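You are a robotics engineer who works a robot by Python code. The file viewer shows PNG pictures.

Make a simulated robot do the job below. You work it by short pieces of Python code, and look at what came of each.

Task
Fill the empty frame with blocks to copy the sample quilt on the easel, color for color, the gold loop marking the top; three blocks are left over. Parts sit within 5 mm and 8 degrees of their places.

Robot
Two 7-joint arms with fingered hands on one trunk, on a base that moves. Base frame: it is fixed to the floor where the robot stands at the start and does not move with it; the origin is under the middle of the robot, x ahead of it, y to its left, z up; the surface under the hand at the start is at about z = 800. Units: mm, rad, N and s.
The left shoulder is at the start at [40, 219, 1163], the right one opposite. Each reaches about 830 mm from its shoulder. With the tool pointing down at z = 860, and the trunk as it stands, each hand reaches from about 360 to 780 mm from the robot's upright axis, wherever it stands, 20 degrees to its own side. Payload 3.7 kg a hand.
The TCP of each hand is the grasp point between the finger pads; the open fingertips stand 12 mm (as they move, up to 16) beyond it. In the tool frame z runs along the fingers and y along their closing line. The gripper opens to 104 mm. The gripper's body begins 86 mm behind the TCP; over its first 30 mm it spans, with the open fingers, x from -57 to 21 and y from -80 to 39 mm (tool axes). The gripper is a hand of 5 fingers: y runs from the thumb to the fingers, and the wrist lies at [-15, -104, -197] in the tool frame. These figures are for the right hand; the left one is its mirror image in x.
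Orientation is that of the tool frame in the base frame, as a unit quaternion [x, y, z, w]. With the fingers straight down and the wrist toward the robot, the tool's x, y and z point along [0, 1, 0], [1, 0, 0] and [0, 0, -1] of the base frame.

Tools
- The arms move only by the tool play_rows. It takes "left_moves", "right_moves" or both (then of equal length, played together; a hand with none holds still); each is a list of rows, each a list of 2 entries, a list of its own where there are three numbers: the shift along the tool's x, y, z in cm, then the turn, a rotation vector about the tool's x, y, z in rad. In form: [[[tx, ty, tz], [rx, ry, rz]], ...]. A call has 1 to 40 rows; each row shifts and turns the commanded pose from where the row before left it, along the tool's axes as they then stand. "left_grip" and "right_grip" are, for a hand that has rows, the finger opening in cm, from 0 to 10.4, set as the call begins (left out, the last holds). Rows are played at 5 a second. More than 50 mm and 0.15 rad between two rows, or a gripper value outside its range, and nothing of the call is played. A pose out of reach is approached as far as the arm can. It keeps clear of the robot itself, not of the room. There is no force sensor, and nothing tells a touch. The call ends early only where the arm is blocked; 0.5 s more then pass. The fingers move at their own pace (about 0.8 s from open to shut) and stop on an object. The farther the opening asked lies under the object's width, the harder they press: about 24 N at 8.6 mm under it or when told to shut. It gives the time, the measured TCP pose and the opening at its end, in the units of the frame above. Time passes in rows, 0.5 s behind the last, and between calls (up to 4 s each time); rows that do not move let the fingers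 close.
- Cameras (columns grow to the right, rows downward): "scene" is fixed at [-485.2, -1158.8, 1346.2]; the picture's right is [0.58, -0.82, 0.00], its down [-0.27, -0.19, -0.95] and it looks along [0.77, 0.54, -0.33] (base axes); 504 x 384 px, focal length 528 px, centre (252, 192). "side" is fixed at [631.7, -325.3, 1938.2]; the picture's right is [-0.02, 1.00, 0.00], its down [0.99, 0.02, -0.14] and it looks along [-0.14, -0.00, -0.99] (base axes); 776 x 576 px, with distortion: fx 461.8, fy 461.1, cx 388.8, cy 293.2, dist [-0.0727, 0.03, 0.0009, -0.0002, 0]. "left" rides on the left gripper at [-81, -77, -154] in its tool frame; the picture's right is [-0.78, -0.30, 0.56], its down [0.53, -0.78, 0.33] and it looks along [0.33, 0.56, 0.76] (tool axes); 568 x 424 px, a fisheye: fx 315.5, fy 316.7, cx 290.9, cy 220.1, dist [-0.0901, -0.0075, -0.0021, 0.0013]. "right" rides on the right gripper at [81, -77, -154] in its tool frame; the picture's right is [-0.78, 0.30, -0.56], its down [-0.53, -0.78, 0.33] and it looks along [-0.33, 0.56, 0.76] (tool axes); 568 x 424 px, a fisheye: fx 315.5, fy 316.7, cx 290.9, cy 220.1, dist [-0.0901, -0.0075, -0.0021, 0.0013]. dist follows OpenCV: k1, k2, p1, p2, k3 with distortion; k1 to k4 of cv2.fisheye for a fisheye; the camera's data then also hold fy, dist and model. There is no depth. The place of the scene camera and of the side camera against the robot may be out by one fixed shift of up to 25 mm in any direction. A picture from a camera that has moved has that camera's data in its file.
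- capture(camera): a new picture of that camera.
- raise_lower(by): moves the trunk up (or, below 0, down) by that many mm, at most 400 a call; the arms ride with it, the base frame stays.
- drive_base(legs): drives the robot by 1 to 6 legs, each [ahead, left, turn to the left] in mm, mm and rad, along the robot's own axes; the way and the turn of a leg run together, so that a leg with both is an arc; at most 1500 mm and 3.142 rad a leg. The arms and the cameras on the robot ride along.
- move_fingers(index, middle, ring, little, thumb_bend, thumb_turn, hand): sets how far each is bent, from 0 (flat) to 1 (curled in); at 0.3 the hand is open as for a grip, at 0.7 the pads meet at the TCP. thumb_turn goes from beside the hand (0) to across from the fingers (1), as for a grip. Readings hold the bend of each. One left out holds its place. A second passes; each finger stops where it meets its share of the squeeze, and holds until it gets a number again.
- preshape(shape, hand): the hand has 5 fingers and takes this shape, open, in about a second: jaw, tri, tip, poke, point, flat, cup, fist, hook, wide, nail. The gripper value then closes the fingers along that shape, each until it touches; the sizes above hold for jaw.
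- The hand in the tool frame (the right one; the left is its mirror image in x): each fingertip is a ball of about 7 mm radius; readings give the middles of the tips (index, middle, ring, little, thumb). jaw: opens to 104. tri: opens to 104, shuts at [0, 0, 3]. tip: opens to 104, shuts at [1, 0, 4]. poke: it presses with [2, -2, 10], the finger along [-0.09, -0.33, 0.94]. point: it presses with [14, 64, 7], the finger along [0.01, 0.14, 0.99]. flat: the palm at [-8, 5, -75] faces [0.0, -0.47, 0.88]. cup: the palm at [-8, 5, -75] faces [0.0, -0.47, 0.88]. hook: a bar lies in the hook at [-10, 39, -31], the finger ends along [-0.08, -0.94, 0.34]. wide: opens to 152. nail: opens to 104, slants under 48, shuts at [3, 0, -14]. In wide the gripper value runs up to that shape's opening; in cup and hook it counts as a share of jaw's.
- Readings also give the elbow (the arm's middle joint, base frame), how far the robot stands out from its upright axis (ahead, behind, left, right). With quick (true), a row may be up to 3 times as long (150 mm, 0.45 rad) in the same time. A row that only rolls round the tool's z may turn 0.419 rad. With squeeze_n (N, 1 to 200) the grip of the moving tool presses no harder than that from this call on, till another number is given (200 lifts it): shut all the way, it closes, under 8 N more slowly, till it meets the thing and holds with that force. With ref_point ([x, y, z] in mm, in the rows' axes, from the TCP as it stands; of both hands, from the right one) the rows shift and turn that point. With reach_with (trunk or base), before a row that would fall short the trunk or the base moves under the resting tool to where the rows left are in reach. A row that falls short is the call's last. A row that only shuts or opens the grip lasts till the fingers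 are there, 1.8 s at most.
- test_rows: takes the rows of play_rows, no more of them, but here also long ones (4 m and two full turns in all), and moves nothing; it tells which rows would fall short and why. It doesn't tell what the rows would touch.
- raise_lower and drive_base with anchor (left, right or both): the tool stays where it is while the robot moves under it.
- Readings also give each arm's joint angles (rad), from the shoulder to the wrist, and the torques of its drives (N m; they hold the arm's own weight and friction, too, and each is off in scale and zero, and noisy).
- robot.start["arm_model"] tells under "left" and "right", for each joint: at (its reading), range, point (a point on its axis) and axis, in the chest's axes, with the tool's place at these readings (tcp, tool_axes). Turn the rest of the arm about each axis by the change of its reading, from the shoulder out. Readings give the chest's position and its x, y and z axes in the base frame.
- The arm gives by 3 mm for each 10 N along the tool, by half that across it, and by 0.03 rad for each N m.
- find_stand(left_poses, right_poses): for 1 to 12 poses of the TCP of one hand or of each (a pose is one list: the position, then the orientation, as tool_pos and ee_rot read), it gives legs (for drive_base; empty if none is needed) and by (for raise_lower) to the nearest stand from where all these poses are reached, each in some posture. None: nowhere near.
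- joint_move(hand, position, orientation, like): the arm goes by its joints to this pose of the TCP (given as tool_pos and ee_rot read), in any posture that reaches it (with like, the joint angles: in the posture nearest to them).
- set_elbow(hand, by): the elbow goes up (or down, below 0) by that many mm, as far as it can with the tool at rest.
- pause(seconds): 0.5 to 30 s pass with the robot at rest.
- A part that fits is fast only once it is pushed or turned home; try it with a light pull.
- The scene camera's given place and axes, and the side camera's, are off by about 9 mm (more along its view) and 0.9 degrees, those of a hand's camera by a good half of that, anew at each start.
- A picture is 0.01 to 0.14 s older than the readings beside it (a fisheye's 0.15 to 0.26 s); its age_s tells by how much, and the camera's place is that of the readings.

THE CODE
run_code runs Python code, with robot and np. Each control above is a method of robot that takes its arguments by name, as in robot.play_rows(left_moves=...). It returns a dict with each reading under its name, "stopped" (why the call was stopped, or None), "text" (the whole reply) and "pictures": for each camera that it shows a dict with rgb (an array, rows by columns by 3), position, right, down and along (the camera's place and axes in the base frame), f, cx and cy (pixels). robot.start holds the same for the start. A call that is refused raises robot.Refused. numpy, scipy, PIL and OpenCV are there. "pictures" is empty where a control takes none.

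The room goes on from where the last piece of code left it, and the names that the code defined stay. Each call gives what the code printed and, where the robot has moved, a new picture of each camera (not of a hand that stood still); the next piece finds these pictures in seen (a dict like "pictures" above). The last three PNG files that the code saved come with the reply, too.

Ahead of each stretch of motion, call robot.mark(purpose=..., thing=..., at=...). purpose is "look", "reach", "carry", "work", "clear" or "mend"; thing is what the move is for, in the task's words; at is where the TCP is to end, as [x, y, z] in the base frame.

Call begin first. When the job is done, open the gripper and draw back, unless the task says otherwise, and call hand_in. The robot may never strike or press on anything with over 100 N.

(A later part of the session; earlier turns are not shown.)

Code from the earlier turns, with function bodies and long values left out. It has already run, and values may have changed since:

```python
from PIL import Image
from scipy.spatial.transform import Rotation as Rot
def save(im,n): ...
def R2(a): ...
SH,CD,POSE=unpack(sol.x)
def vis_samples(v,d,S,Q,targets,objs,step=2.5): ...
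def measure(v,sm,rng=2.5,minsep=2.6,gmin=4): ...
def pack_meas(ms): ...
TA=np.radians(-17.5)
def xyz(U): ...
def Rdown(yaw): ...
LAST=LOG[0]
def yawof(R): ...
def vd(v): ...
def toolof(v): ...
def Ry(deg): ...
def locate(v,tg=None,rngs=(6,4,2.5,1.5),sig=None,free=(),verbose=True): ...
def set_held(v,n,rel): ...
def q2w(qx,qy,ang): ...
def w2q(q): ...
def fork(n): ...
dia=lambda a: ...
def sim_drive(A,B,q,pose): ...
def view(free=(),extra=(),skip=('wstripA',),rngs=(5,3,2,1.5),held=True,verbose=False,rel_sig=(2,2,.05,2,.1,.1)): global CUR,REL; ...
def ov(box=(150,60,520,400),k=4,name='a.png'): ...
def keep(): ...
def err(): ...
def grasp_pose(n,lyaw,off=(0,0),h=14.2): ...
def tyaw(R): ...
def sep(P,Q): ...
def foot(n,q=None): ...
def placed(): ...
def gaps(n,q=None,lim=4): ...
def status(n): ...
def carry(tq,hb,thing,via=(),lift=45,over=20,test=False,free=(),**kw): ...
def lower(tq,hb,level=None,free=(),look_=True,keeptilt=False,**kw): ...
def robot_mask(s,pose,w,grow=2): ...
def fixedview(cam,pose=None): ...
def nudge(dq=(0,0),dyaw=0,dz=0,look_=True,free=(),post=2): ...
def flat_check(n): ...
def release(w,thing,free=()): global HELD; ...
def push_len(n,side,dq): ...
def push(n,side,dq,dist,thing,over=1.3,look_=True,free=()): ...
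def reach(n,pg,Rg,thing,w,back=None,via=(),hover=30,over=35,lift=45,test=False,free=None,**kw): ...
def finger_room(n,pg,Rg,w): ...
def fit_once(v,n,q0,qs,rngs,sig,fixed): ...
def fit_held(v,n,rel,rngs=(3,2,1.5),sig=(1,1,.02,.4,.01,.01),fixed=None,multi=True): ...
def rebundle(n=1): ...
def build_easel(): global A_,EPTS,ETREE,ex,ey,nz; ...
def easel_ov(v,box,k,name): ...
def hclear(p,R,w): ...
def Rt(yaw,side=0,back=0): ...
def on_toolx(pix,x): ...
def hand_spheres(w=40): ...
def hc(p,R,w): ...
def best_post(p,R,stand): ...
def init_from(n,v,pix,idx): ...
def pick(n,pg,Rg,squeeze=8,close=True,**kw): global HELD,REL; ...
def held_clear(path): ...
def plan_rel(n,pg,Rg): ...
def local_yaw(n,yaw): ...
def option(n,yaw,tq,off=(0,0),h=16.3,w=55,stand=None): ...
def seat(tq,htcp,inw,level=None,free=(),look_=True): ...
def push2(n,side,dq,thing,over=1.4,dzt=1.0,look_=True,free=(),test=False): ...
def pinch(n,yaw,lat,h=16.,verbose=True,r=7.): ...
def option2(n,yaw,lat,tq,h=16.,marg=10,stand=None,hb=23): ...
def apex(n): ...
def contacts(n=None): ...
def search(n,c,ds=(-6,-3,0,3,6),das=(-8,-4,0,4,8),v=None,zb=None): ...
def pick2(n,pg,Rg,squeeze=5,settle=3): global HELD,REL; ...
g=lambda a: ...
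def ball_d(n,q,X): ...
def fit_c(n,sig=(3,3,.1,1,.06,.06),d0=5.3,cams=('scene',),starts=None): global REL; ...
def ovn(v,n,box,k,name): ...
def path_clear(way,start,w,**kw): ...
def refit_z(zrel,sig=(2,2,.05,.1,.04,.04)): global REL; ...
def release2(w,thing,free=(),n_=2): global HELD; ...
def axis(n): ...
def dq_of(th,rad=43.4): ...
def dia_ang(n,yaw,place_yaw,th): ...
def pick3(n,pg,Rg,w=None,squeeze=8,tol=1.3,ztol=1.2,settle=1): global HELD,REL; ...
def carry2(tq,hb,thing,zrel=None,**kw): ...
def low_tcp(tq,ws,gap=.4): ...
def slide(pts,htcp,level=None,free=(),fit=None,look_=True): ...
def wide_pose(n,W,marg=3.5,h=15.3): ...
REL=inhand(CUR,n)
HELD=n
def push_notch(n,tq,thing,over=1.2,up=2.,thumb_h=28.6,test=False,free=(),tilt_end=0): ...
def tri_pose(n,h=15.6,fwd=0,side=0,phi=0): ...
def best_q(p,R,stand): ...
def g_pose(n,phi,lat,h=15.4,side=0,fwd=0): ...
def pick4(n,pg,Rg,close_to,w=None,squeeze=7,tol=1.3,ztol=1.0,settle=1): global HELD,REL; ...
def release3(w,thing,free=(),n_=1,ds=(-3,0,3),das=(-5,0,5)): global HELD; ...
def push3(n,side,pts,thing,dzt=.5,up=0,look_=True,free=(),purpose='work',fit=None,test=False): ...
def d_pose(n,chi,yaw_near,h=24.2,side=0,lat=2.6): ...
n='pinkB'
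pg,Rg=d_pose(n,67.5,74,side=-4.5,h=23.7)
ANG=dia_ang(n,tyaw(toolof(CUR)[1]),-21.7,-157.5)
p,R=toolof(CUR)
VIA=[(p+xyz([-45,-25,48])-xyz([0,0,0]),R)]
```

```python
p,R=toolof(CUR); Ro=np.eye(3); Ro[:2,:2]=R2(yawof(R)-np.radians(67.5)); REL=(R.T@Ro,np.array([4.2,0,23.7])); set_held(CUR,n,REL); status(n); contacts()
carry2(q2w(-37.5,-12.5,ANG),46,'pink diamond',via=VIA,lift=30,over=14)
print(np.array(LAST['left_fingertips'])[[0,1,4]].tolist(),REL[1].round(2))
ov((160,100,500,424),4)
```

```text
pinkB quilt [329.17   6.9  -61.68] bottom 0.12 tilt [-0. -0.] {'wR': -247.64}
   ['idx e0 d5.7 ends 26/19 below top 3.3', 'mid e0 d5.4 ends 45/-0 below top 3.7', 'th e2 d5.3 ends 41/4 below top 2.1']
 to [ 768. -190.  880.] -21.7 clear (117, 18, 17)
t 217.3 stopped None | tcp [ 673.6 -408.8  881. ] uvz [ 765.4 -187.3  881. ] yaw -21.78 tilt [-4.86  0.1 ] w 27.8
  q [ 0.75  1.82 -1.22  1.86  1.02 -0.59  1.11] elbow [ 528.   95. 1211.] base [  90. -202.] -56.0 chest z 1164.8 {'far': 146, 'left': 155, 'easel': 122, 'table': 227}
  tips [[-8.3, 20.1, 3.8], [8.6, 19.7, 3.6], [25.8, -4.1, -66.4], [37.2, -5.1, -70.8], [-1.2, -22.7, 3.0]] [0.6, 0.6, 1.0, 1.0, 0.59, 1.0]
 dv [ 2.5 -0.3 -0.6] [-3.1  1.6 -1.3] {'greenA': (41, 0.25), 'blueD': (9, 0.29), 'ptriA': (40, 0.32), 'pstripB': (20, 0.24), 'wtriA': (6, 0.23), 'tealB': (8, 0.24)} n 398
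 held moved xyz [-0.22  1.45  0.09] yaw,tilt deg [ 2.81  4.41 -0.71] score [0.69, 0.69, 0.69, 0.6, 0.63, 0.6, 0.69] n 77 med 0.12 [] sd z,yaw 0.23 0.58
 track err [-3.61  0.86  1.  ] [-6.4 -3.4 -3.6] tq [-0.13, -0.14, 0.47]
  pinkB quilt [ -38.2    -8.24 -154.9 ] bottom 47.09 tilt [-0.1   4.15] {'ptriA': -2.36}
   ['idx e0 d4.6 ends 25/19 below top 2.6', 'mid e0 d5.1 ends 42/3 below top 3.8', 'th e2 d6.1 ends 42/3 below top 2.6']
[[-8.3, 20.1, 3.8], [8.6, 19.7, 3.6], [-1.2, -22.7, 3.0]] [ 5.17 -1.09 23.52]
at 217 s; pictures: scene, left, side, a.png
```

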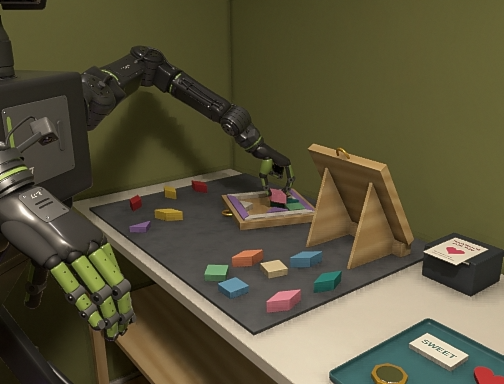

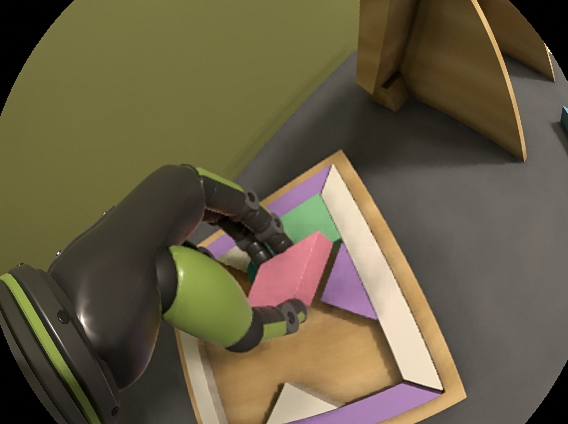

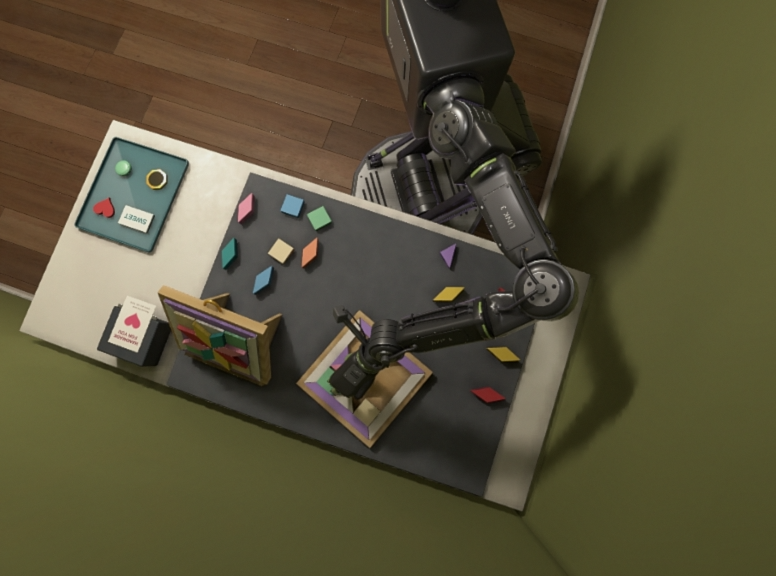

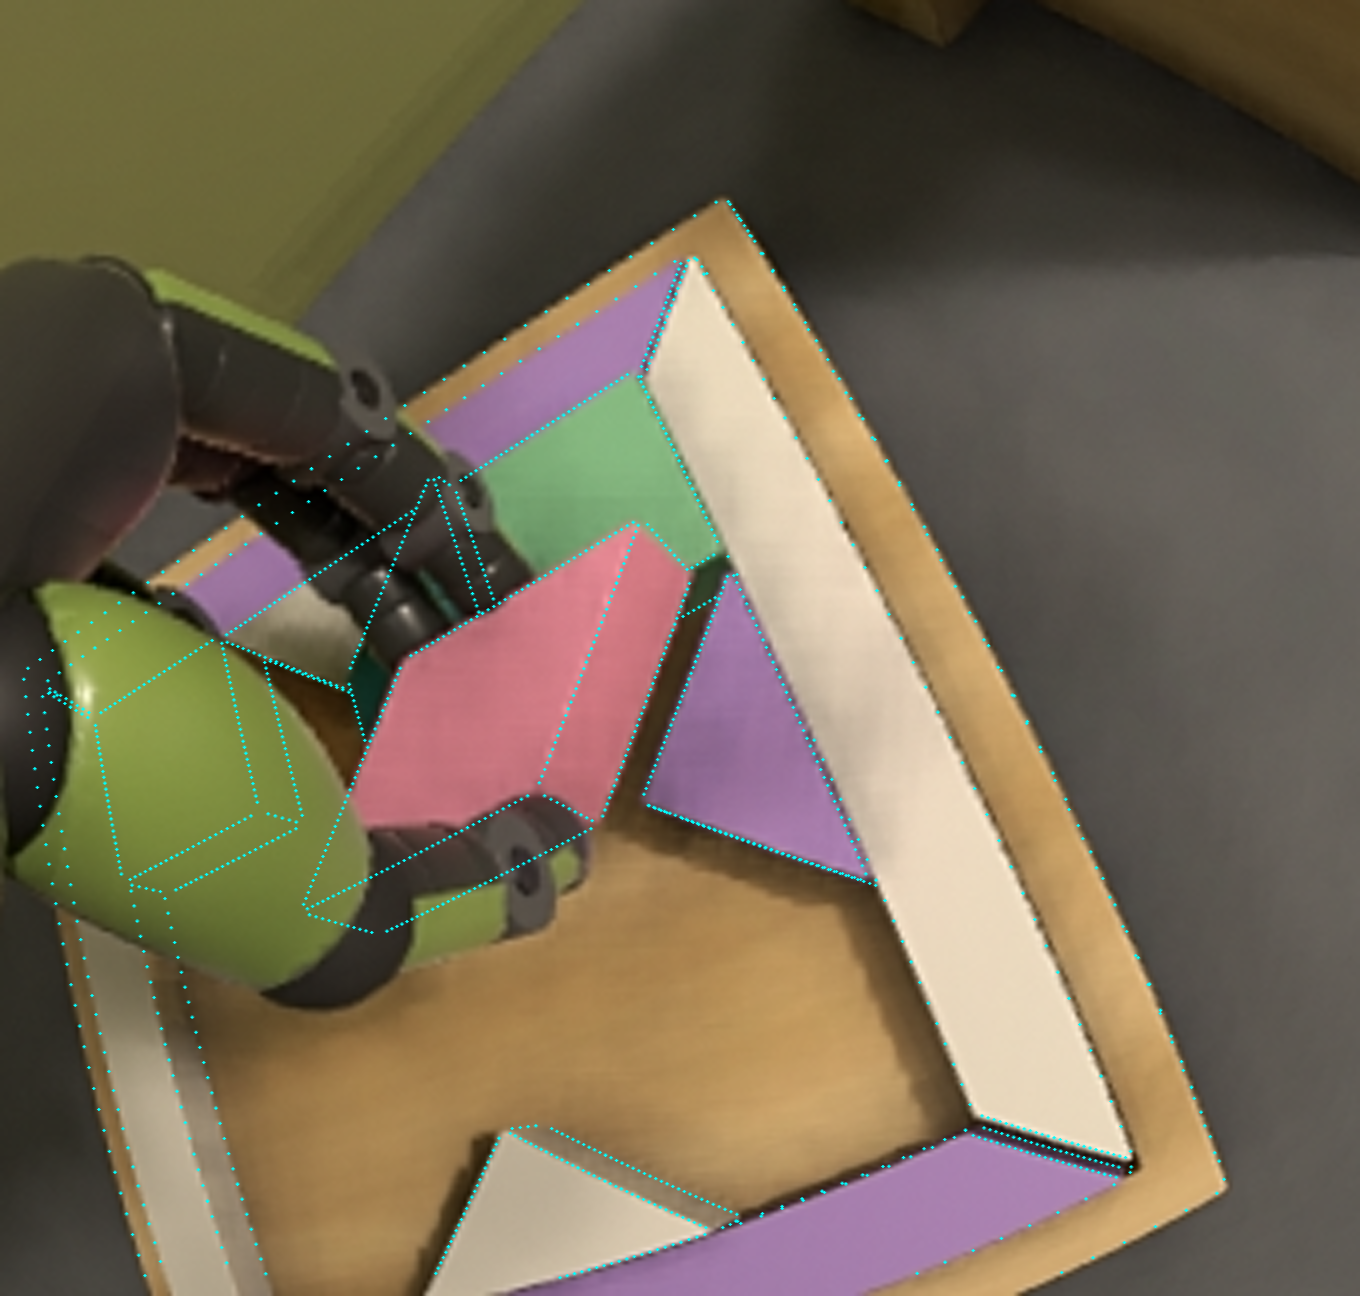

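```python
locate(CUR,rngs=(2,1.5),free=['ptriA','wtriB'],verbose=True); status('ptriA'); status('wtriB')
p,R=toolof(CUR); S=fixedview('scene',(p,R)); S.pop('mask',None); S['mask']=np.zeros(S['rgb'].shape[:2],bool)
R0=REL
Ro=np.eye(3); Ro[:2,:2]=R2(yawof(R)-np.radians(67.5)); Rp=Rot.from_rotvec([0,np.radians(4.5),0]).as_matrix()@Rdown(np.radians(67.5)).T
REL0=(Rp,np.array([4.2,-.6,23.6]))
ims=[]
for rel,sig in((REL0,(1.5,1.5,.01,.2,.01,.01)),(REL0,(2,2,.06,.25,.08,.08)),(R0,(2,2,.06,.25,.08,.08))):
    r_=fit_held(CUR,n,rel,sig=sig,fixed=[S],multi=False); status(n)
    ovn(CUR,n,(240,220,345,325),6,'t.png'); a=np.array(Image.open('t.png'))
    ovn(S,n,(262,182,297,217),18,'t.png'); ims.append(np.vstack([a,np.array(Image.open('t.png'))]))
save(np.hstack(ims),'a.png')
```

```text
dv [ 1.89 -1.53 -0.03] [ 0.7 -0.9 -1.8] {'pstripA': (15, 0.13), 'greenA': (41, 0.12), 'blueD': (9, 0.33), 'ptriA': (30, 0.12), 'wstripA': (58, 0.1), 'pstripB': (24, 0.66), 'wstripB': (64, 0.12), 'creamB': (1, 0.15), 'wtriA': (5, 0.27), 'tealB': (8, 0.13), 'wtriB': (62, 0.07), 'frame': (59, 0.1)}
  ptriA quilt [-68.65   1.   -89.88] bottom 15.17 tilt None {'greenA': 3.67, 'wstripB': 0.45}
  wtriB quilt [  -1.02   68.61 -179.92] bottom 15.17 tilt None {'pstripB': 0.8}
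 held moved xyz [ 0.17 -0.07  0.22] yaw,tilt deg [ 0.31  0.3  -1.  ] score [0.64] n 78 med 0.12 [(35, 0.16)] sd z,yaw 0.18 0.31
  pinkB quilt [ -39.1    -9.43 -157.36] bottom 47.26 tilt [0.85 0.37] {'ptriA': -2.46, 'wstripB': 2.38}
 held moved xyz [0.16 0.82 0.27] yaw,tilt deg [ 2.03  2.95 -1.1 ] score [0.67] n 80 med 0.14 [(35, 0.18)] sd z,yaw 0.21 0.5
  pinkB quilt [ -38.41   -8.86 -155.64] bottom 47.32 tilt [0.29 2.93] {'ptriA': -2.4, 'wstripB': 3.56}
 held moved xyz [-0.13 -0.12  0.27] yaw,tilt deg [-0.48 -0.97 -0.22] score [0.68] n 78 med 0.11 [(35, 0.19)] sd z,yaw 0.21 0.48
  pinkB quilt [ -38.35   -8.74 -155.36] bottom 47.31 tilt [0.07 3.35] {'ptriA': -2.44, 'wstripB': 3.71}
at 217 s; pictures: t.png, a.png
```

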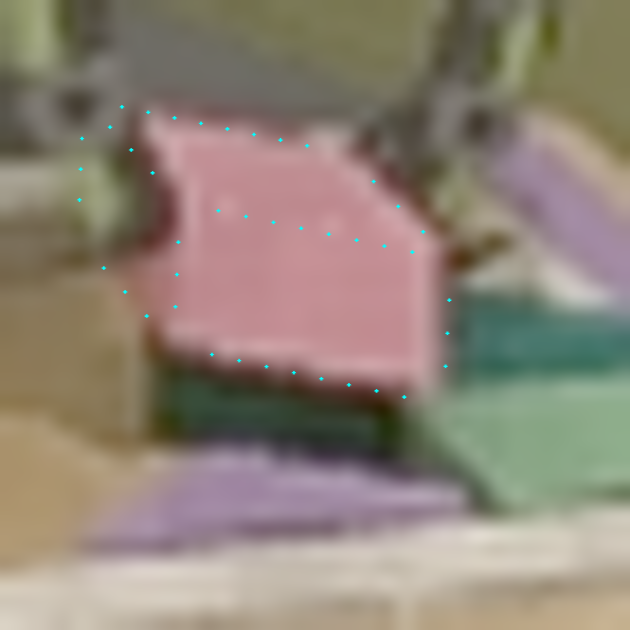

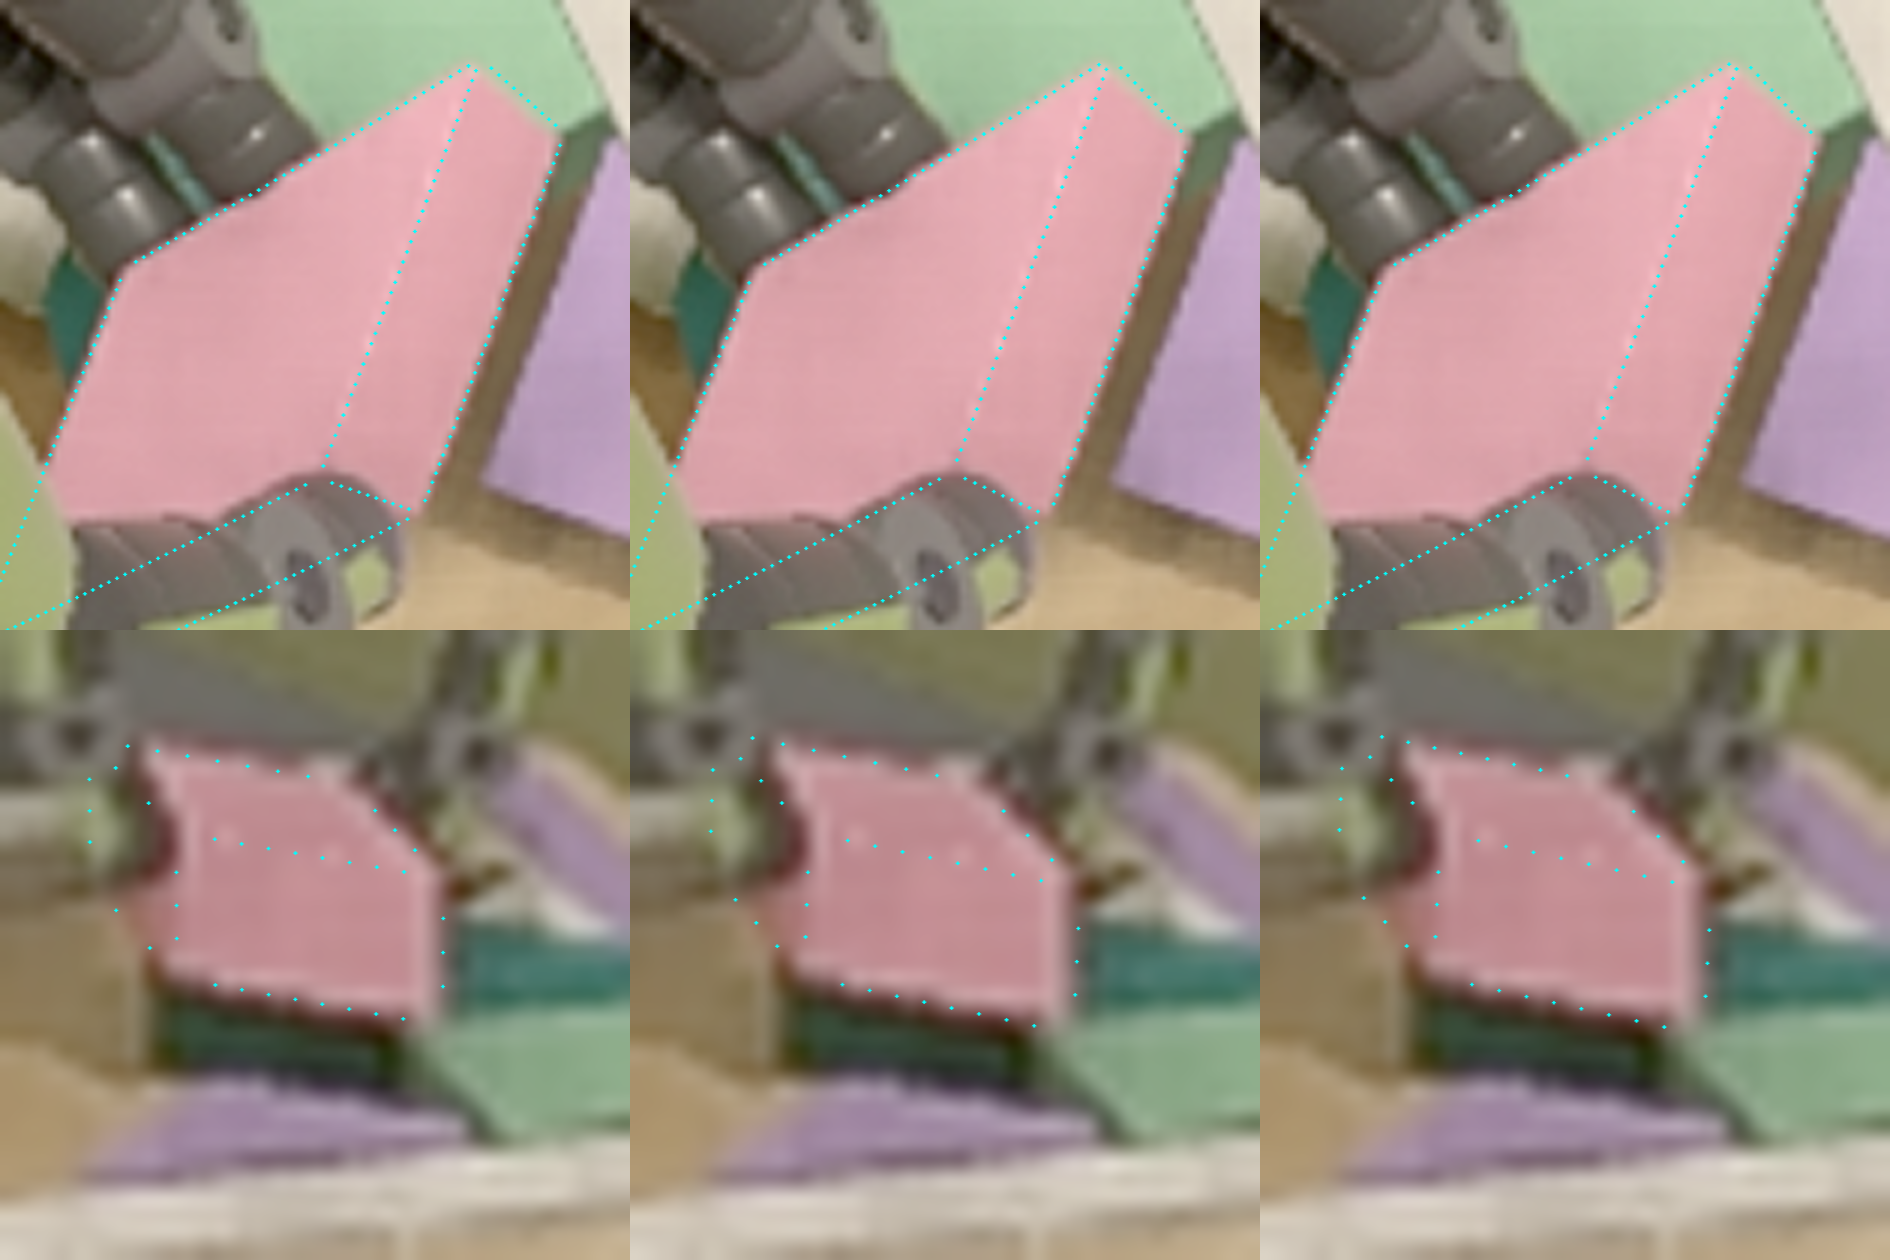

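```python
REL=fit_held(CUR,n,REL0,sig=(1.5,1.5,.015,.2,.018,.018),fixed=[S],multi=False); status(n); keep()
for q in[(-40.6,-16.6),(-39.6,-14.7)]: print(q,gaps(n,q2w(*q,ANG),lim=8)); low_tcp((*q,ANG),(28,37))
SIGD=(1.2,1.2,.012,.15,.012,.012)
def lookd(free=()):
    global REL
    view(free=free,held=False,rngs=(4,3,2,1.5)); REL=fit_held(CUR,HELD,REL,rngs=(3,2,1.5),sig=SIGD,multi=False); err(); status(HELD); print('  tcp height',round(toolof(CUR)[0][2]-SH['z0'],1))
slide([(-39.6,-14.7,ANG)],57.3,level=67,look_=False); lookd()
ov((200,170,400,380),6)
```

```text
held moved xyz [0.23 0.12 0.22] yaw,tilt deg [ 0.66  0.68 -1.24] score [0.64] n 78 med 0.13 [(35, 0.12)] sd z,yaw 0.18 0.4
  pinkB quilt [ -38.91   -9.36 -157.01] bottom 47.27 tilt [0.98 0.8 ] {'ptriA': -2.39, 'wstripB': 2.67}
(-40.6, -16.6) {'greenA': 1.87, 'ptriA': 1.45, 'wstripB': 0.84, 'tealB': 1.26}
  lowest tcp 52.2 drop 13.3 {'midN/tealB28': 0.3, 'midN/tealB37': 0.3}
(-39.6, -14.7) {'greenA': 3.77, 'ptriA': 0.82, 'wstripB': 1.84, 'tealB': 1.9}
  lowest tcp 52.3 drop 13.4 {'midN/tealB37': 0.3}
 dv [ 1.2 -0.1 -0.6] [-0.8 -0.3 -1.7] {'blueD': (4, 0.93), 'pstripB': (23, 0.38), 'wstripB': (28, 0.26), 'wtriA': (3, 0.25)} n 315
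 held moved xyz [-0.02  0.45  0.03] yaw,tilt deg [-0.77  1.05 -0.44] score [0.72] n 79 med 0.1 [] sd z,yaw 0.15 0.35
 track err [ 0.49 -0.43  0.07] [-2.3 -5.2 -2.1] tq [0.56, -0.33, 0.43]
  pinkB quilt [ -39.26  -15.18 -158.39] bottom 33.72 tilt [0.43 1.1 ] {'greenA': 3.23, 'ptriA': 0.81, 'wstripB': 1.94, 'tealB': 0.77}
  tcp height 57.4
at 219 s; pictures: scene, left, side, a.png
```

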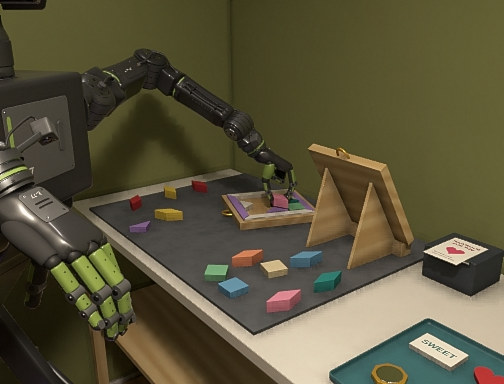

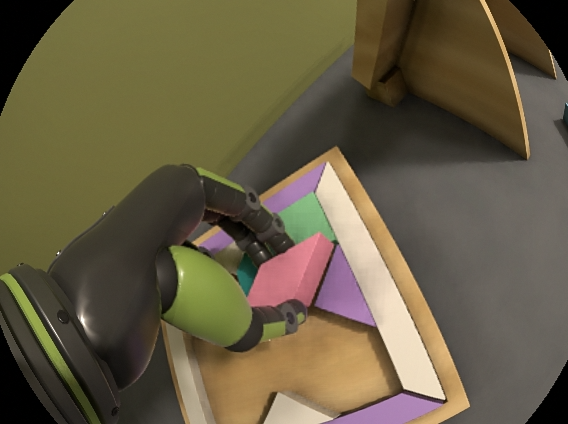

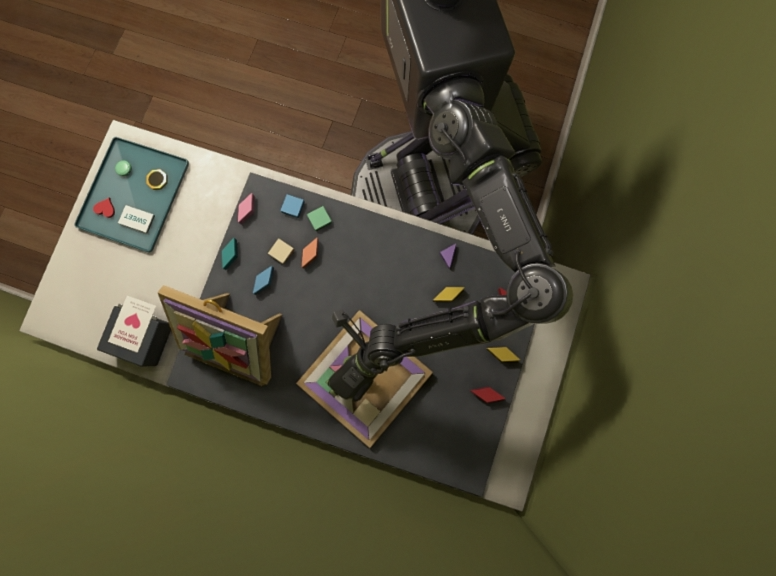

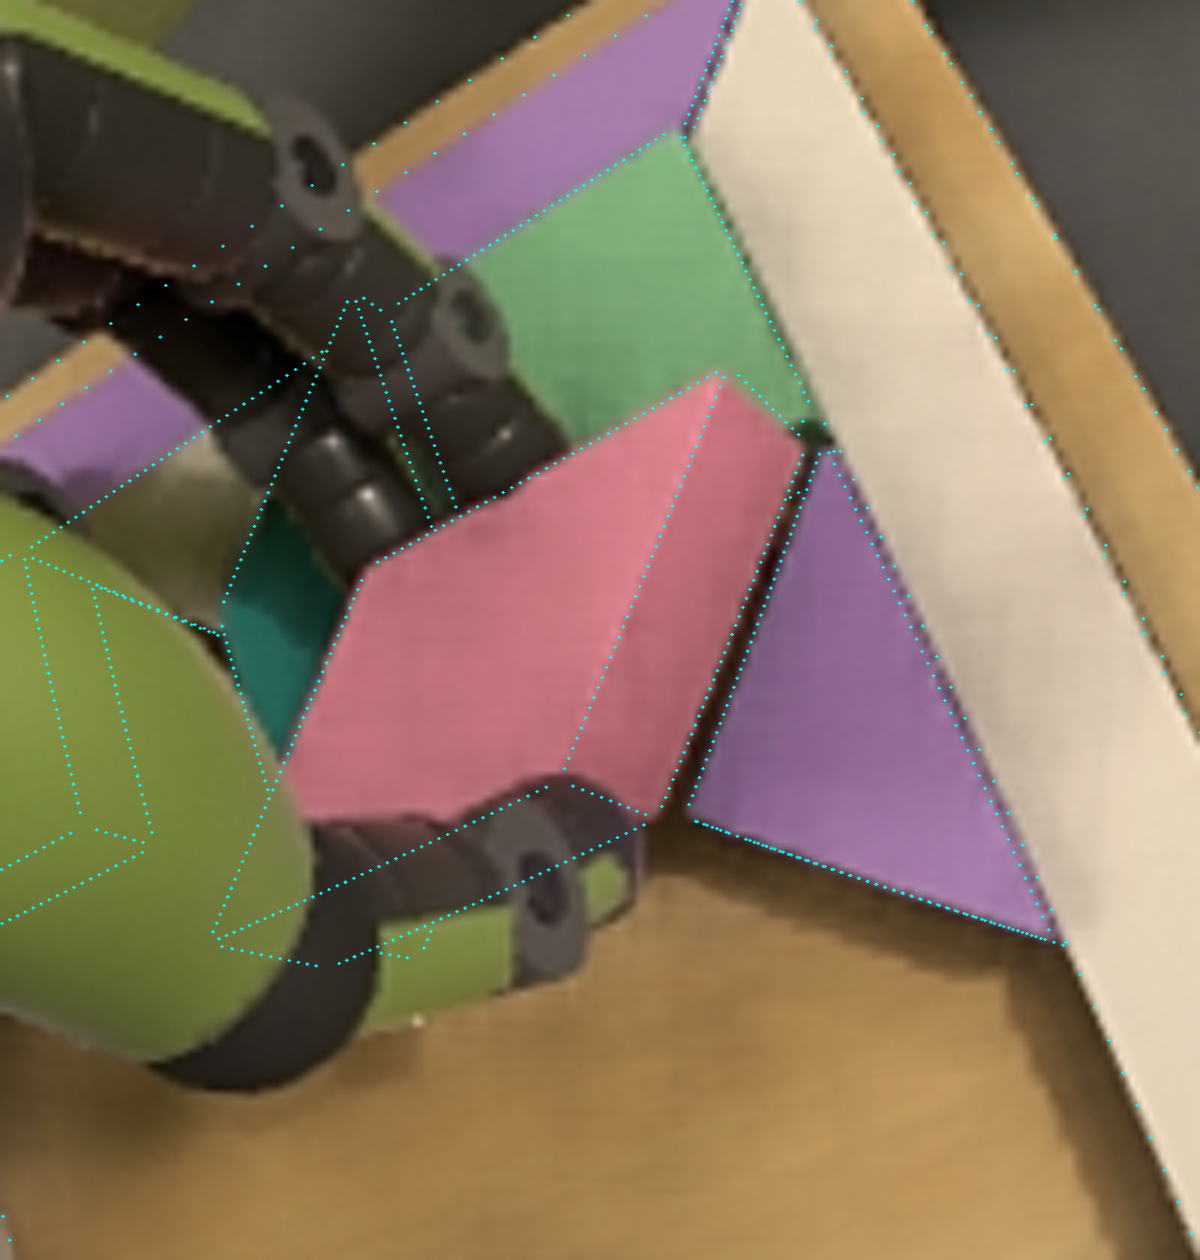

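```python
slide([(-39.9,-15.9,ANG)],51.9,look_=False); lookd(); print(finger_room(n,*toolof(CUR),28))
ov((200,170,400,380),6)
```

```text
dv [ 0.7 -0.2 -0.5] [ 1.4 -0.8  1.4] {'ptriA': (29, 0.22), 'pstripB': (25, 0.57), 'wstripB': (30, 0.25), 'wtriA': (3, 0.22)} n 329
 held moved xyz [0.22 0.49 0.01] yaw,tilt deg [ 0.3   0.61 -0.57] score [0.77] n 80 med 0.09 [] sd z,yaw 0.15 0.3
 track err [0.52 0.86 0.25] [0.7 0.7 2.5] tq [-0.12, -0.05, 0.44]
  pinkB quilt [ -38.39  -15.59 -157.05] bottom 28.46 tilt [0.33 0.78] {'greenA': 2.58, 'ptriA': 2.36, 'wstripB': 3.18, 'tealB': 0.36}
  tcp height 52.1
{'mid/tealB': 0.9, 'midN/tealB': 0.4}
at 220 s; pictures: scene, left, side, a.png
```

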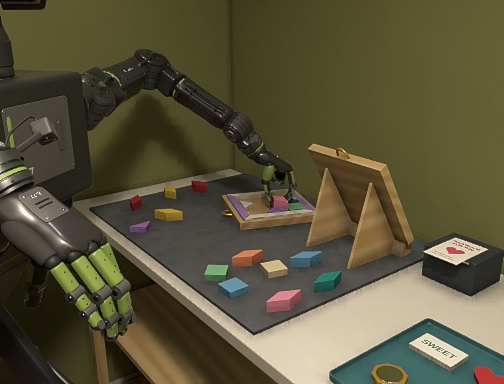

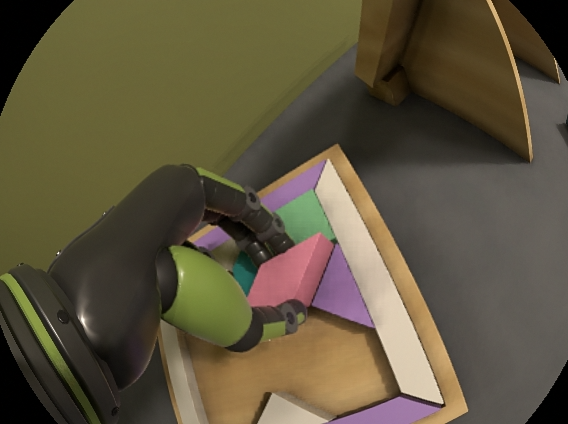

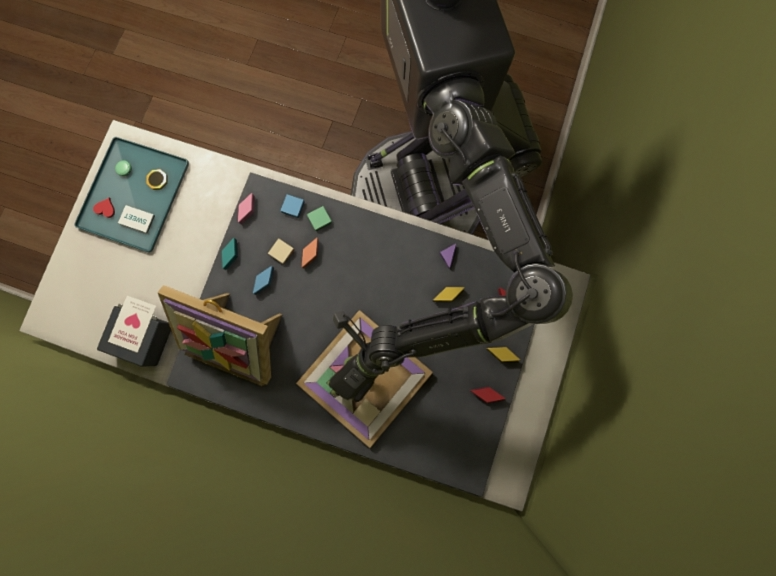

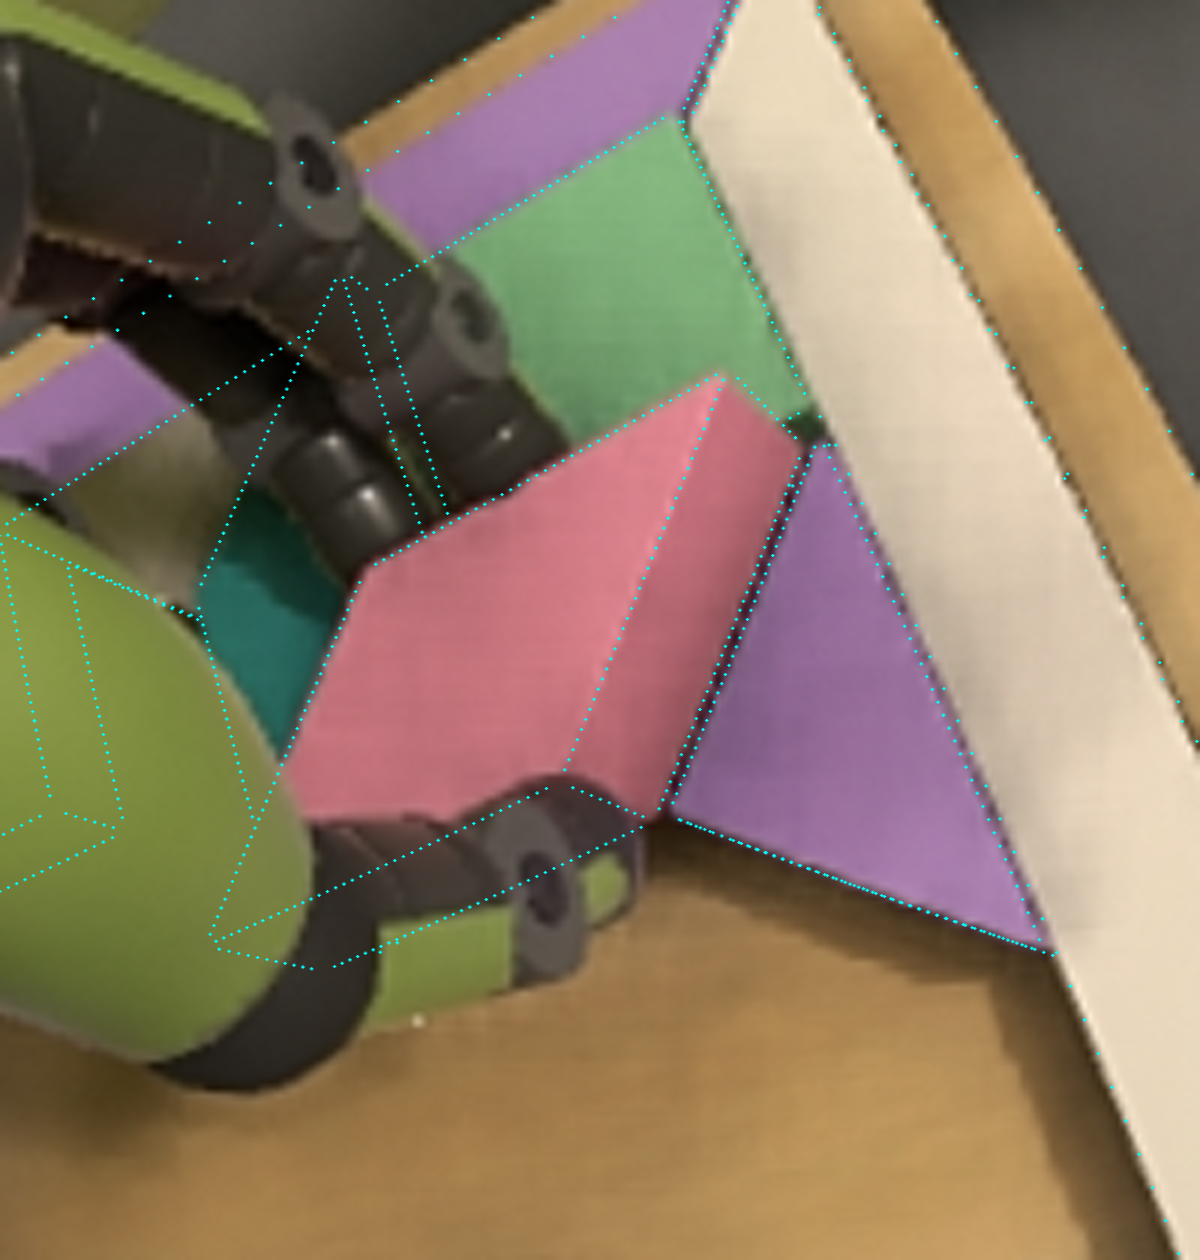

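```python
nudge(dq=(-1.4,-.7),dz=-.2,look_=False,post=1)
POSE[n]=np.r_[q2w(-40,-16.3,ANG),SH['z0']+28,0,0]
release3(3.7,'pink diamond',n_=2,free=['tealB'],ds=(-2,0,2),das=(-2,2))
status('tealB'); print(flat_check(n))
ov((200,170,400,380),6)
```

```text
dv [-0.  -0.   0.2] [ 0.5 -0.2  0.2] {'greenA': (40, 0.36), 'ptriA': (30, 0.41), 'pstripB': (23, 0.53), 'wstripB': (30, 0.31), 'tealB': (20, 0.45)} n 337
 search 0.85 [0.83, 0.83, 0.84, 0.84, 0.85]
   pinkB moved [ 0.01 -0.15] -0.04
   tealB moved [0.31 0.64] -0.8
 dv [-0.2 -0.2  0.3] [ 1.2 -1.   0.1] {'greenA': (39, 0.31), 'ptriA': (30, 0.33), 'pstripB': (23, 0.53), 'wstripB': (30, 0.34), 'tealB': (20, 0.24), 'pinkB': (68, 0.13)} n 405
  pinkB quilt [ -40.54  -15.8  -157.83] bottom 15.17 tilt None {'greenA': 2.66, 'ptriA': 0.71, 'wstripB': 0.81, 'tealB': 2.12}
  tealB quilt [ -17.49  -40.63 -113.3 ] bottom 15.17 tilt None {'pstripA': 1.15, 'greenA': 0.57, 'wtriA': 1.9, 'pinkB': 2.12}
 held moved xyz [ 0.4   0.53 -0.13] yaw,tilt deg [ 0.84  1.15 -0.75] score [0.89, 0.89, 0.86, 0.89, 0.89, 0.89, 0.86] n 66 med 0.12 [] sd z,yaw 1.11 0.72
  pinkB quilt [ -39.87  -15.77 -156.99] bottom 15.05 tilt [0.4  1.31] {'greenA': 2.35, 'ptriA': 1.42, 'wstripB': 1.71, 'tealB': 1.58}
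(np.float64(-0.12568558734369084), np.float64(1.371511809324576))
at 222 s; pictures: scene, left, side, a.png
```

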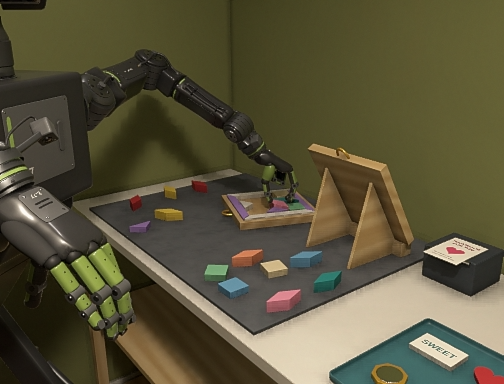

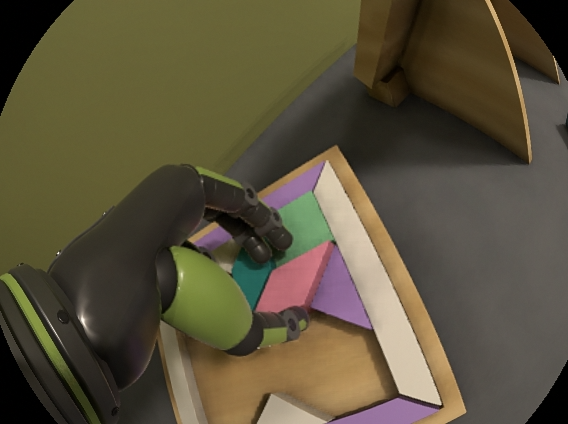

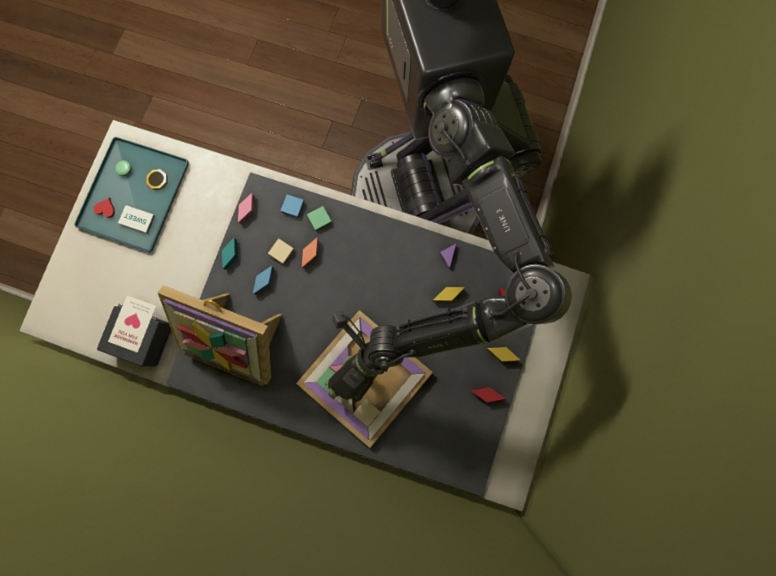

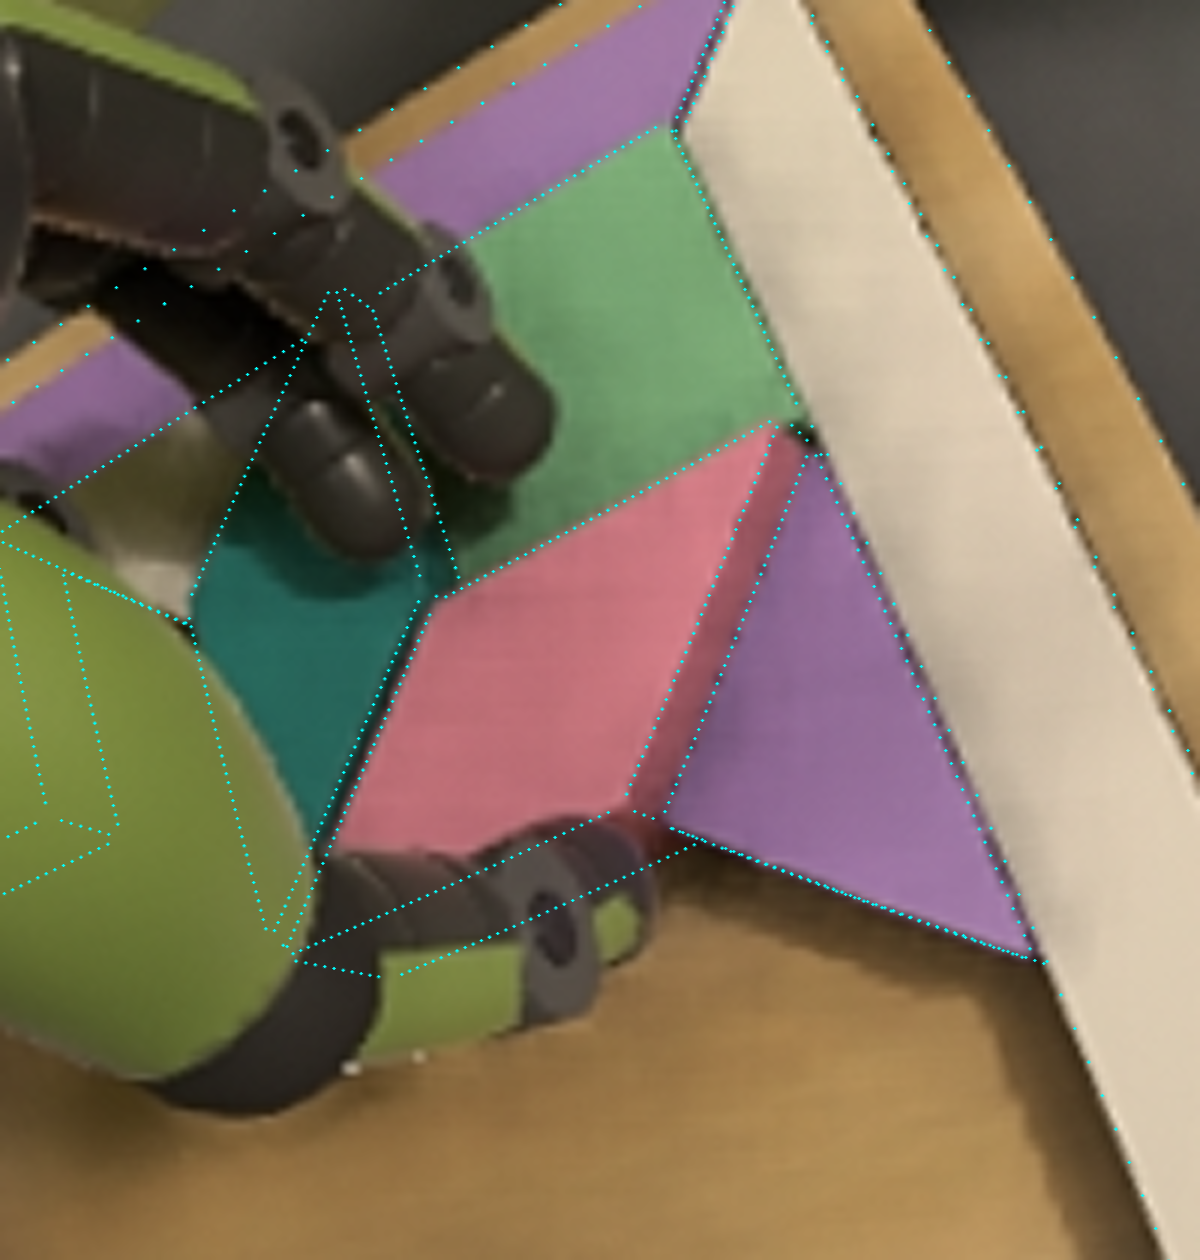

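```python
def refit_all(ms=None,verbose=False):
    ms=ms or placed()
    for m in ms: fork(m)
    G=pack_meas(measure(CUR,vis_samples(CUR,vd(CUR),SH,POSE,ms,CUR['objs']),1.5)); ms=[m for m in ms if m in G and len(G[m][0])>=20]
    q0={m:w2q(POSE[m]) for m in ms}; locate(CUR,rngs=(1.5,1.5),free=ms,verbose=verbose)
    for m in ms: print('  ',m,len(G[m][0]),w2q(POSE[m]).round(2),'moved',((w2q(POSE[m])-q0[m]+180)%360-180).round(2))
refit_all(verbose=True)
n='creamA'; ty=np.degrees(POSE[n][2]-TA); print(ty)
pg,Rg,pd,Rd=option(n,ty,(-57,57,180),h=16,w=58)
via=[(xyz([630,-320,SH['z0']+85]),Ry(-75))]
p,R=toolof(CUR); print(path_clear([(p+[0,0,30],R)]+via+[(pg+[0,0,60],Rg),(pg,Rg)],(p,R),58,round_=30))
reach(n,pg,Rg,'cream square',5.8,via=via,hover=26,over=35,lift=30,test=True)
```

```text
dv [ 0.13 -0.23  0.47] [1.3 0.5 0.4] {'pstripA': (13, 0.14), 'greenA': (21, 0.13), 'ptriA': (32, 0.15), 'wstripA': (54, 0.14), 'pstripB': (22, 0.06), 'wstripB': (16, 0.12), 'wtriA': (4, 0.15), 'tealB': (20, 0.18), 'pinkB': (66, 0.12), 'wtriB': (57, 0.07), 'frame': (78, 0.08)}
   greenA 39 [-57.01 -56.77 -89.42] moved [-0.04  0.1   0.6 ]
   ptriA 30 [-68.66   1.4  -89.79] moved [-0.01  0.4   0.08]
   wstripA 54 [90.14 -0.03 89.95] moved [-0.11  0.26 -0.02]
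   pstripB 23 [   0.98   90.5  -179.73] moved [-0.22 -0.1   0.25]
   wstripB 30 [-90.31  -1.12 -90.1 ] moved [ 0.01 -0.12 -0.1 ]
   tealB 20 [ -17.38  -40.51 -113.1 ] moved [0.11 0.13 0.2 ]
   pinkB 68 [ -40.53  -15.76 -157.78] moved [0.01 0.04 0.04]
   wtriB 57 [  -0.99   68.56 -179.95] moved [ 0.03 -0.05 -0.04]
-105.04049531693765
creamA pick -105.0 (0.68, 1.84) easel 81(0) far 329(0) mat 19(15) {} | place -111.7 (0.63, 1.52) easel 136(7) far 168(0) mat 42(15) easel 130(7) far 168(0) mat 92(15)
(50, 136, 16)
 to [ 547. -444.  826.] -105.0
17 rows every row is in reach (np.True_, 0.46, {'far': 140, 'left': 157, 'easel': 55, 'table': 165}, array([ 0.82,  1.11, -1.01,  1.86,  1.38, -0.9 , -0.24]))
at 222 s; pictures: scene, side
```

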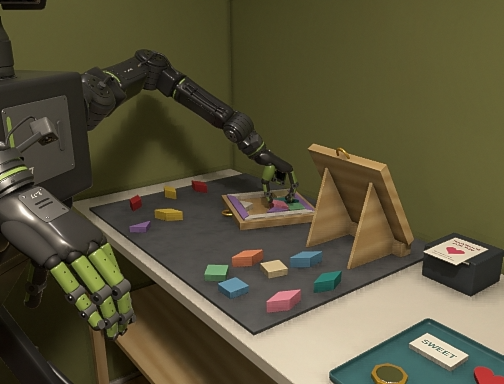

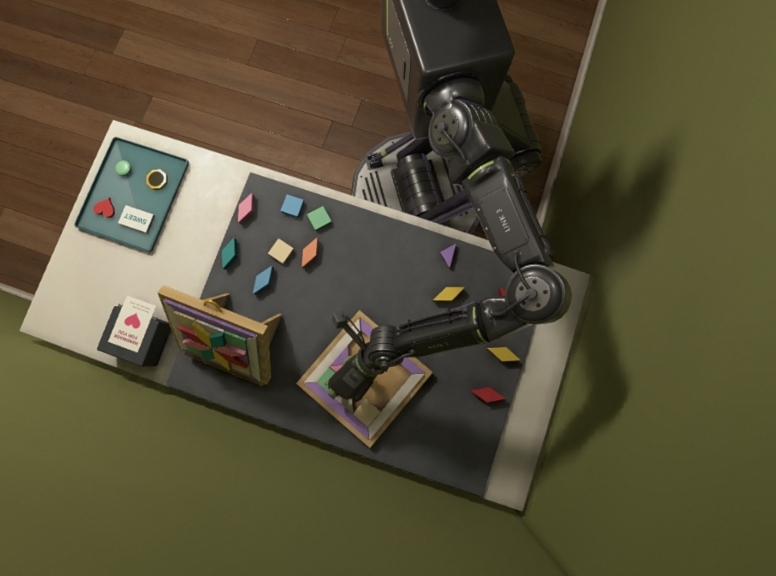

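```python
keep()
reach(n,pg,Rg,'cream square',None,via=via,hover=27,over=32,lift=30)
ov((130,60,568,424),3)
```

```text
to [ 547. -444.  826.] -105.0
t 227.0 stopped None | tcp [ 387.2 -587.1  853. ] uvz [ 545.8 -443.5  853. ] yaw -105.02 tilt [ 0.22 -0.06] w 35.9
  q [ 0.82  1.13 -1.01  1.87  1.39 -0.89 -0.24] elbow [ 590.  -51. 1072.] base [  90. -202.] -56.0 chest z 1166.5 {'far': 318, 'left': 302, 'easel': 83, 'table': 169}
  tips [[-9.2, 25.9, 5.3], [9.1, 25.6, 4.1], [25.1, -7.2, -55.0], [35.6, -7.9, -61.4], [0.4, -24.9, 3.4]] [0.55, 0.56, 0.95, 0.96, 0.56, 1.0]
   creamA moved [-0.21  0.02] -0.03
 dv [-0.4 -0.1 -0.3] [-0.8  0.5  0.5] {'creamA': (121, 0.09)} n 681
 track err [-1.26  0.12  0.54] [-2.9 -0.8 -0.5] tq [3.31, 0.29, 0.74]
at 227 s; pictures: scene, left, side, a.png
```

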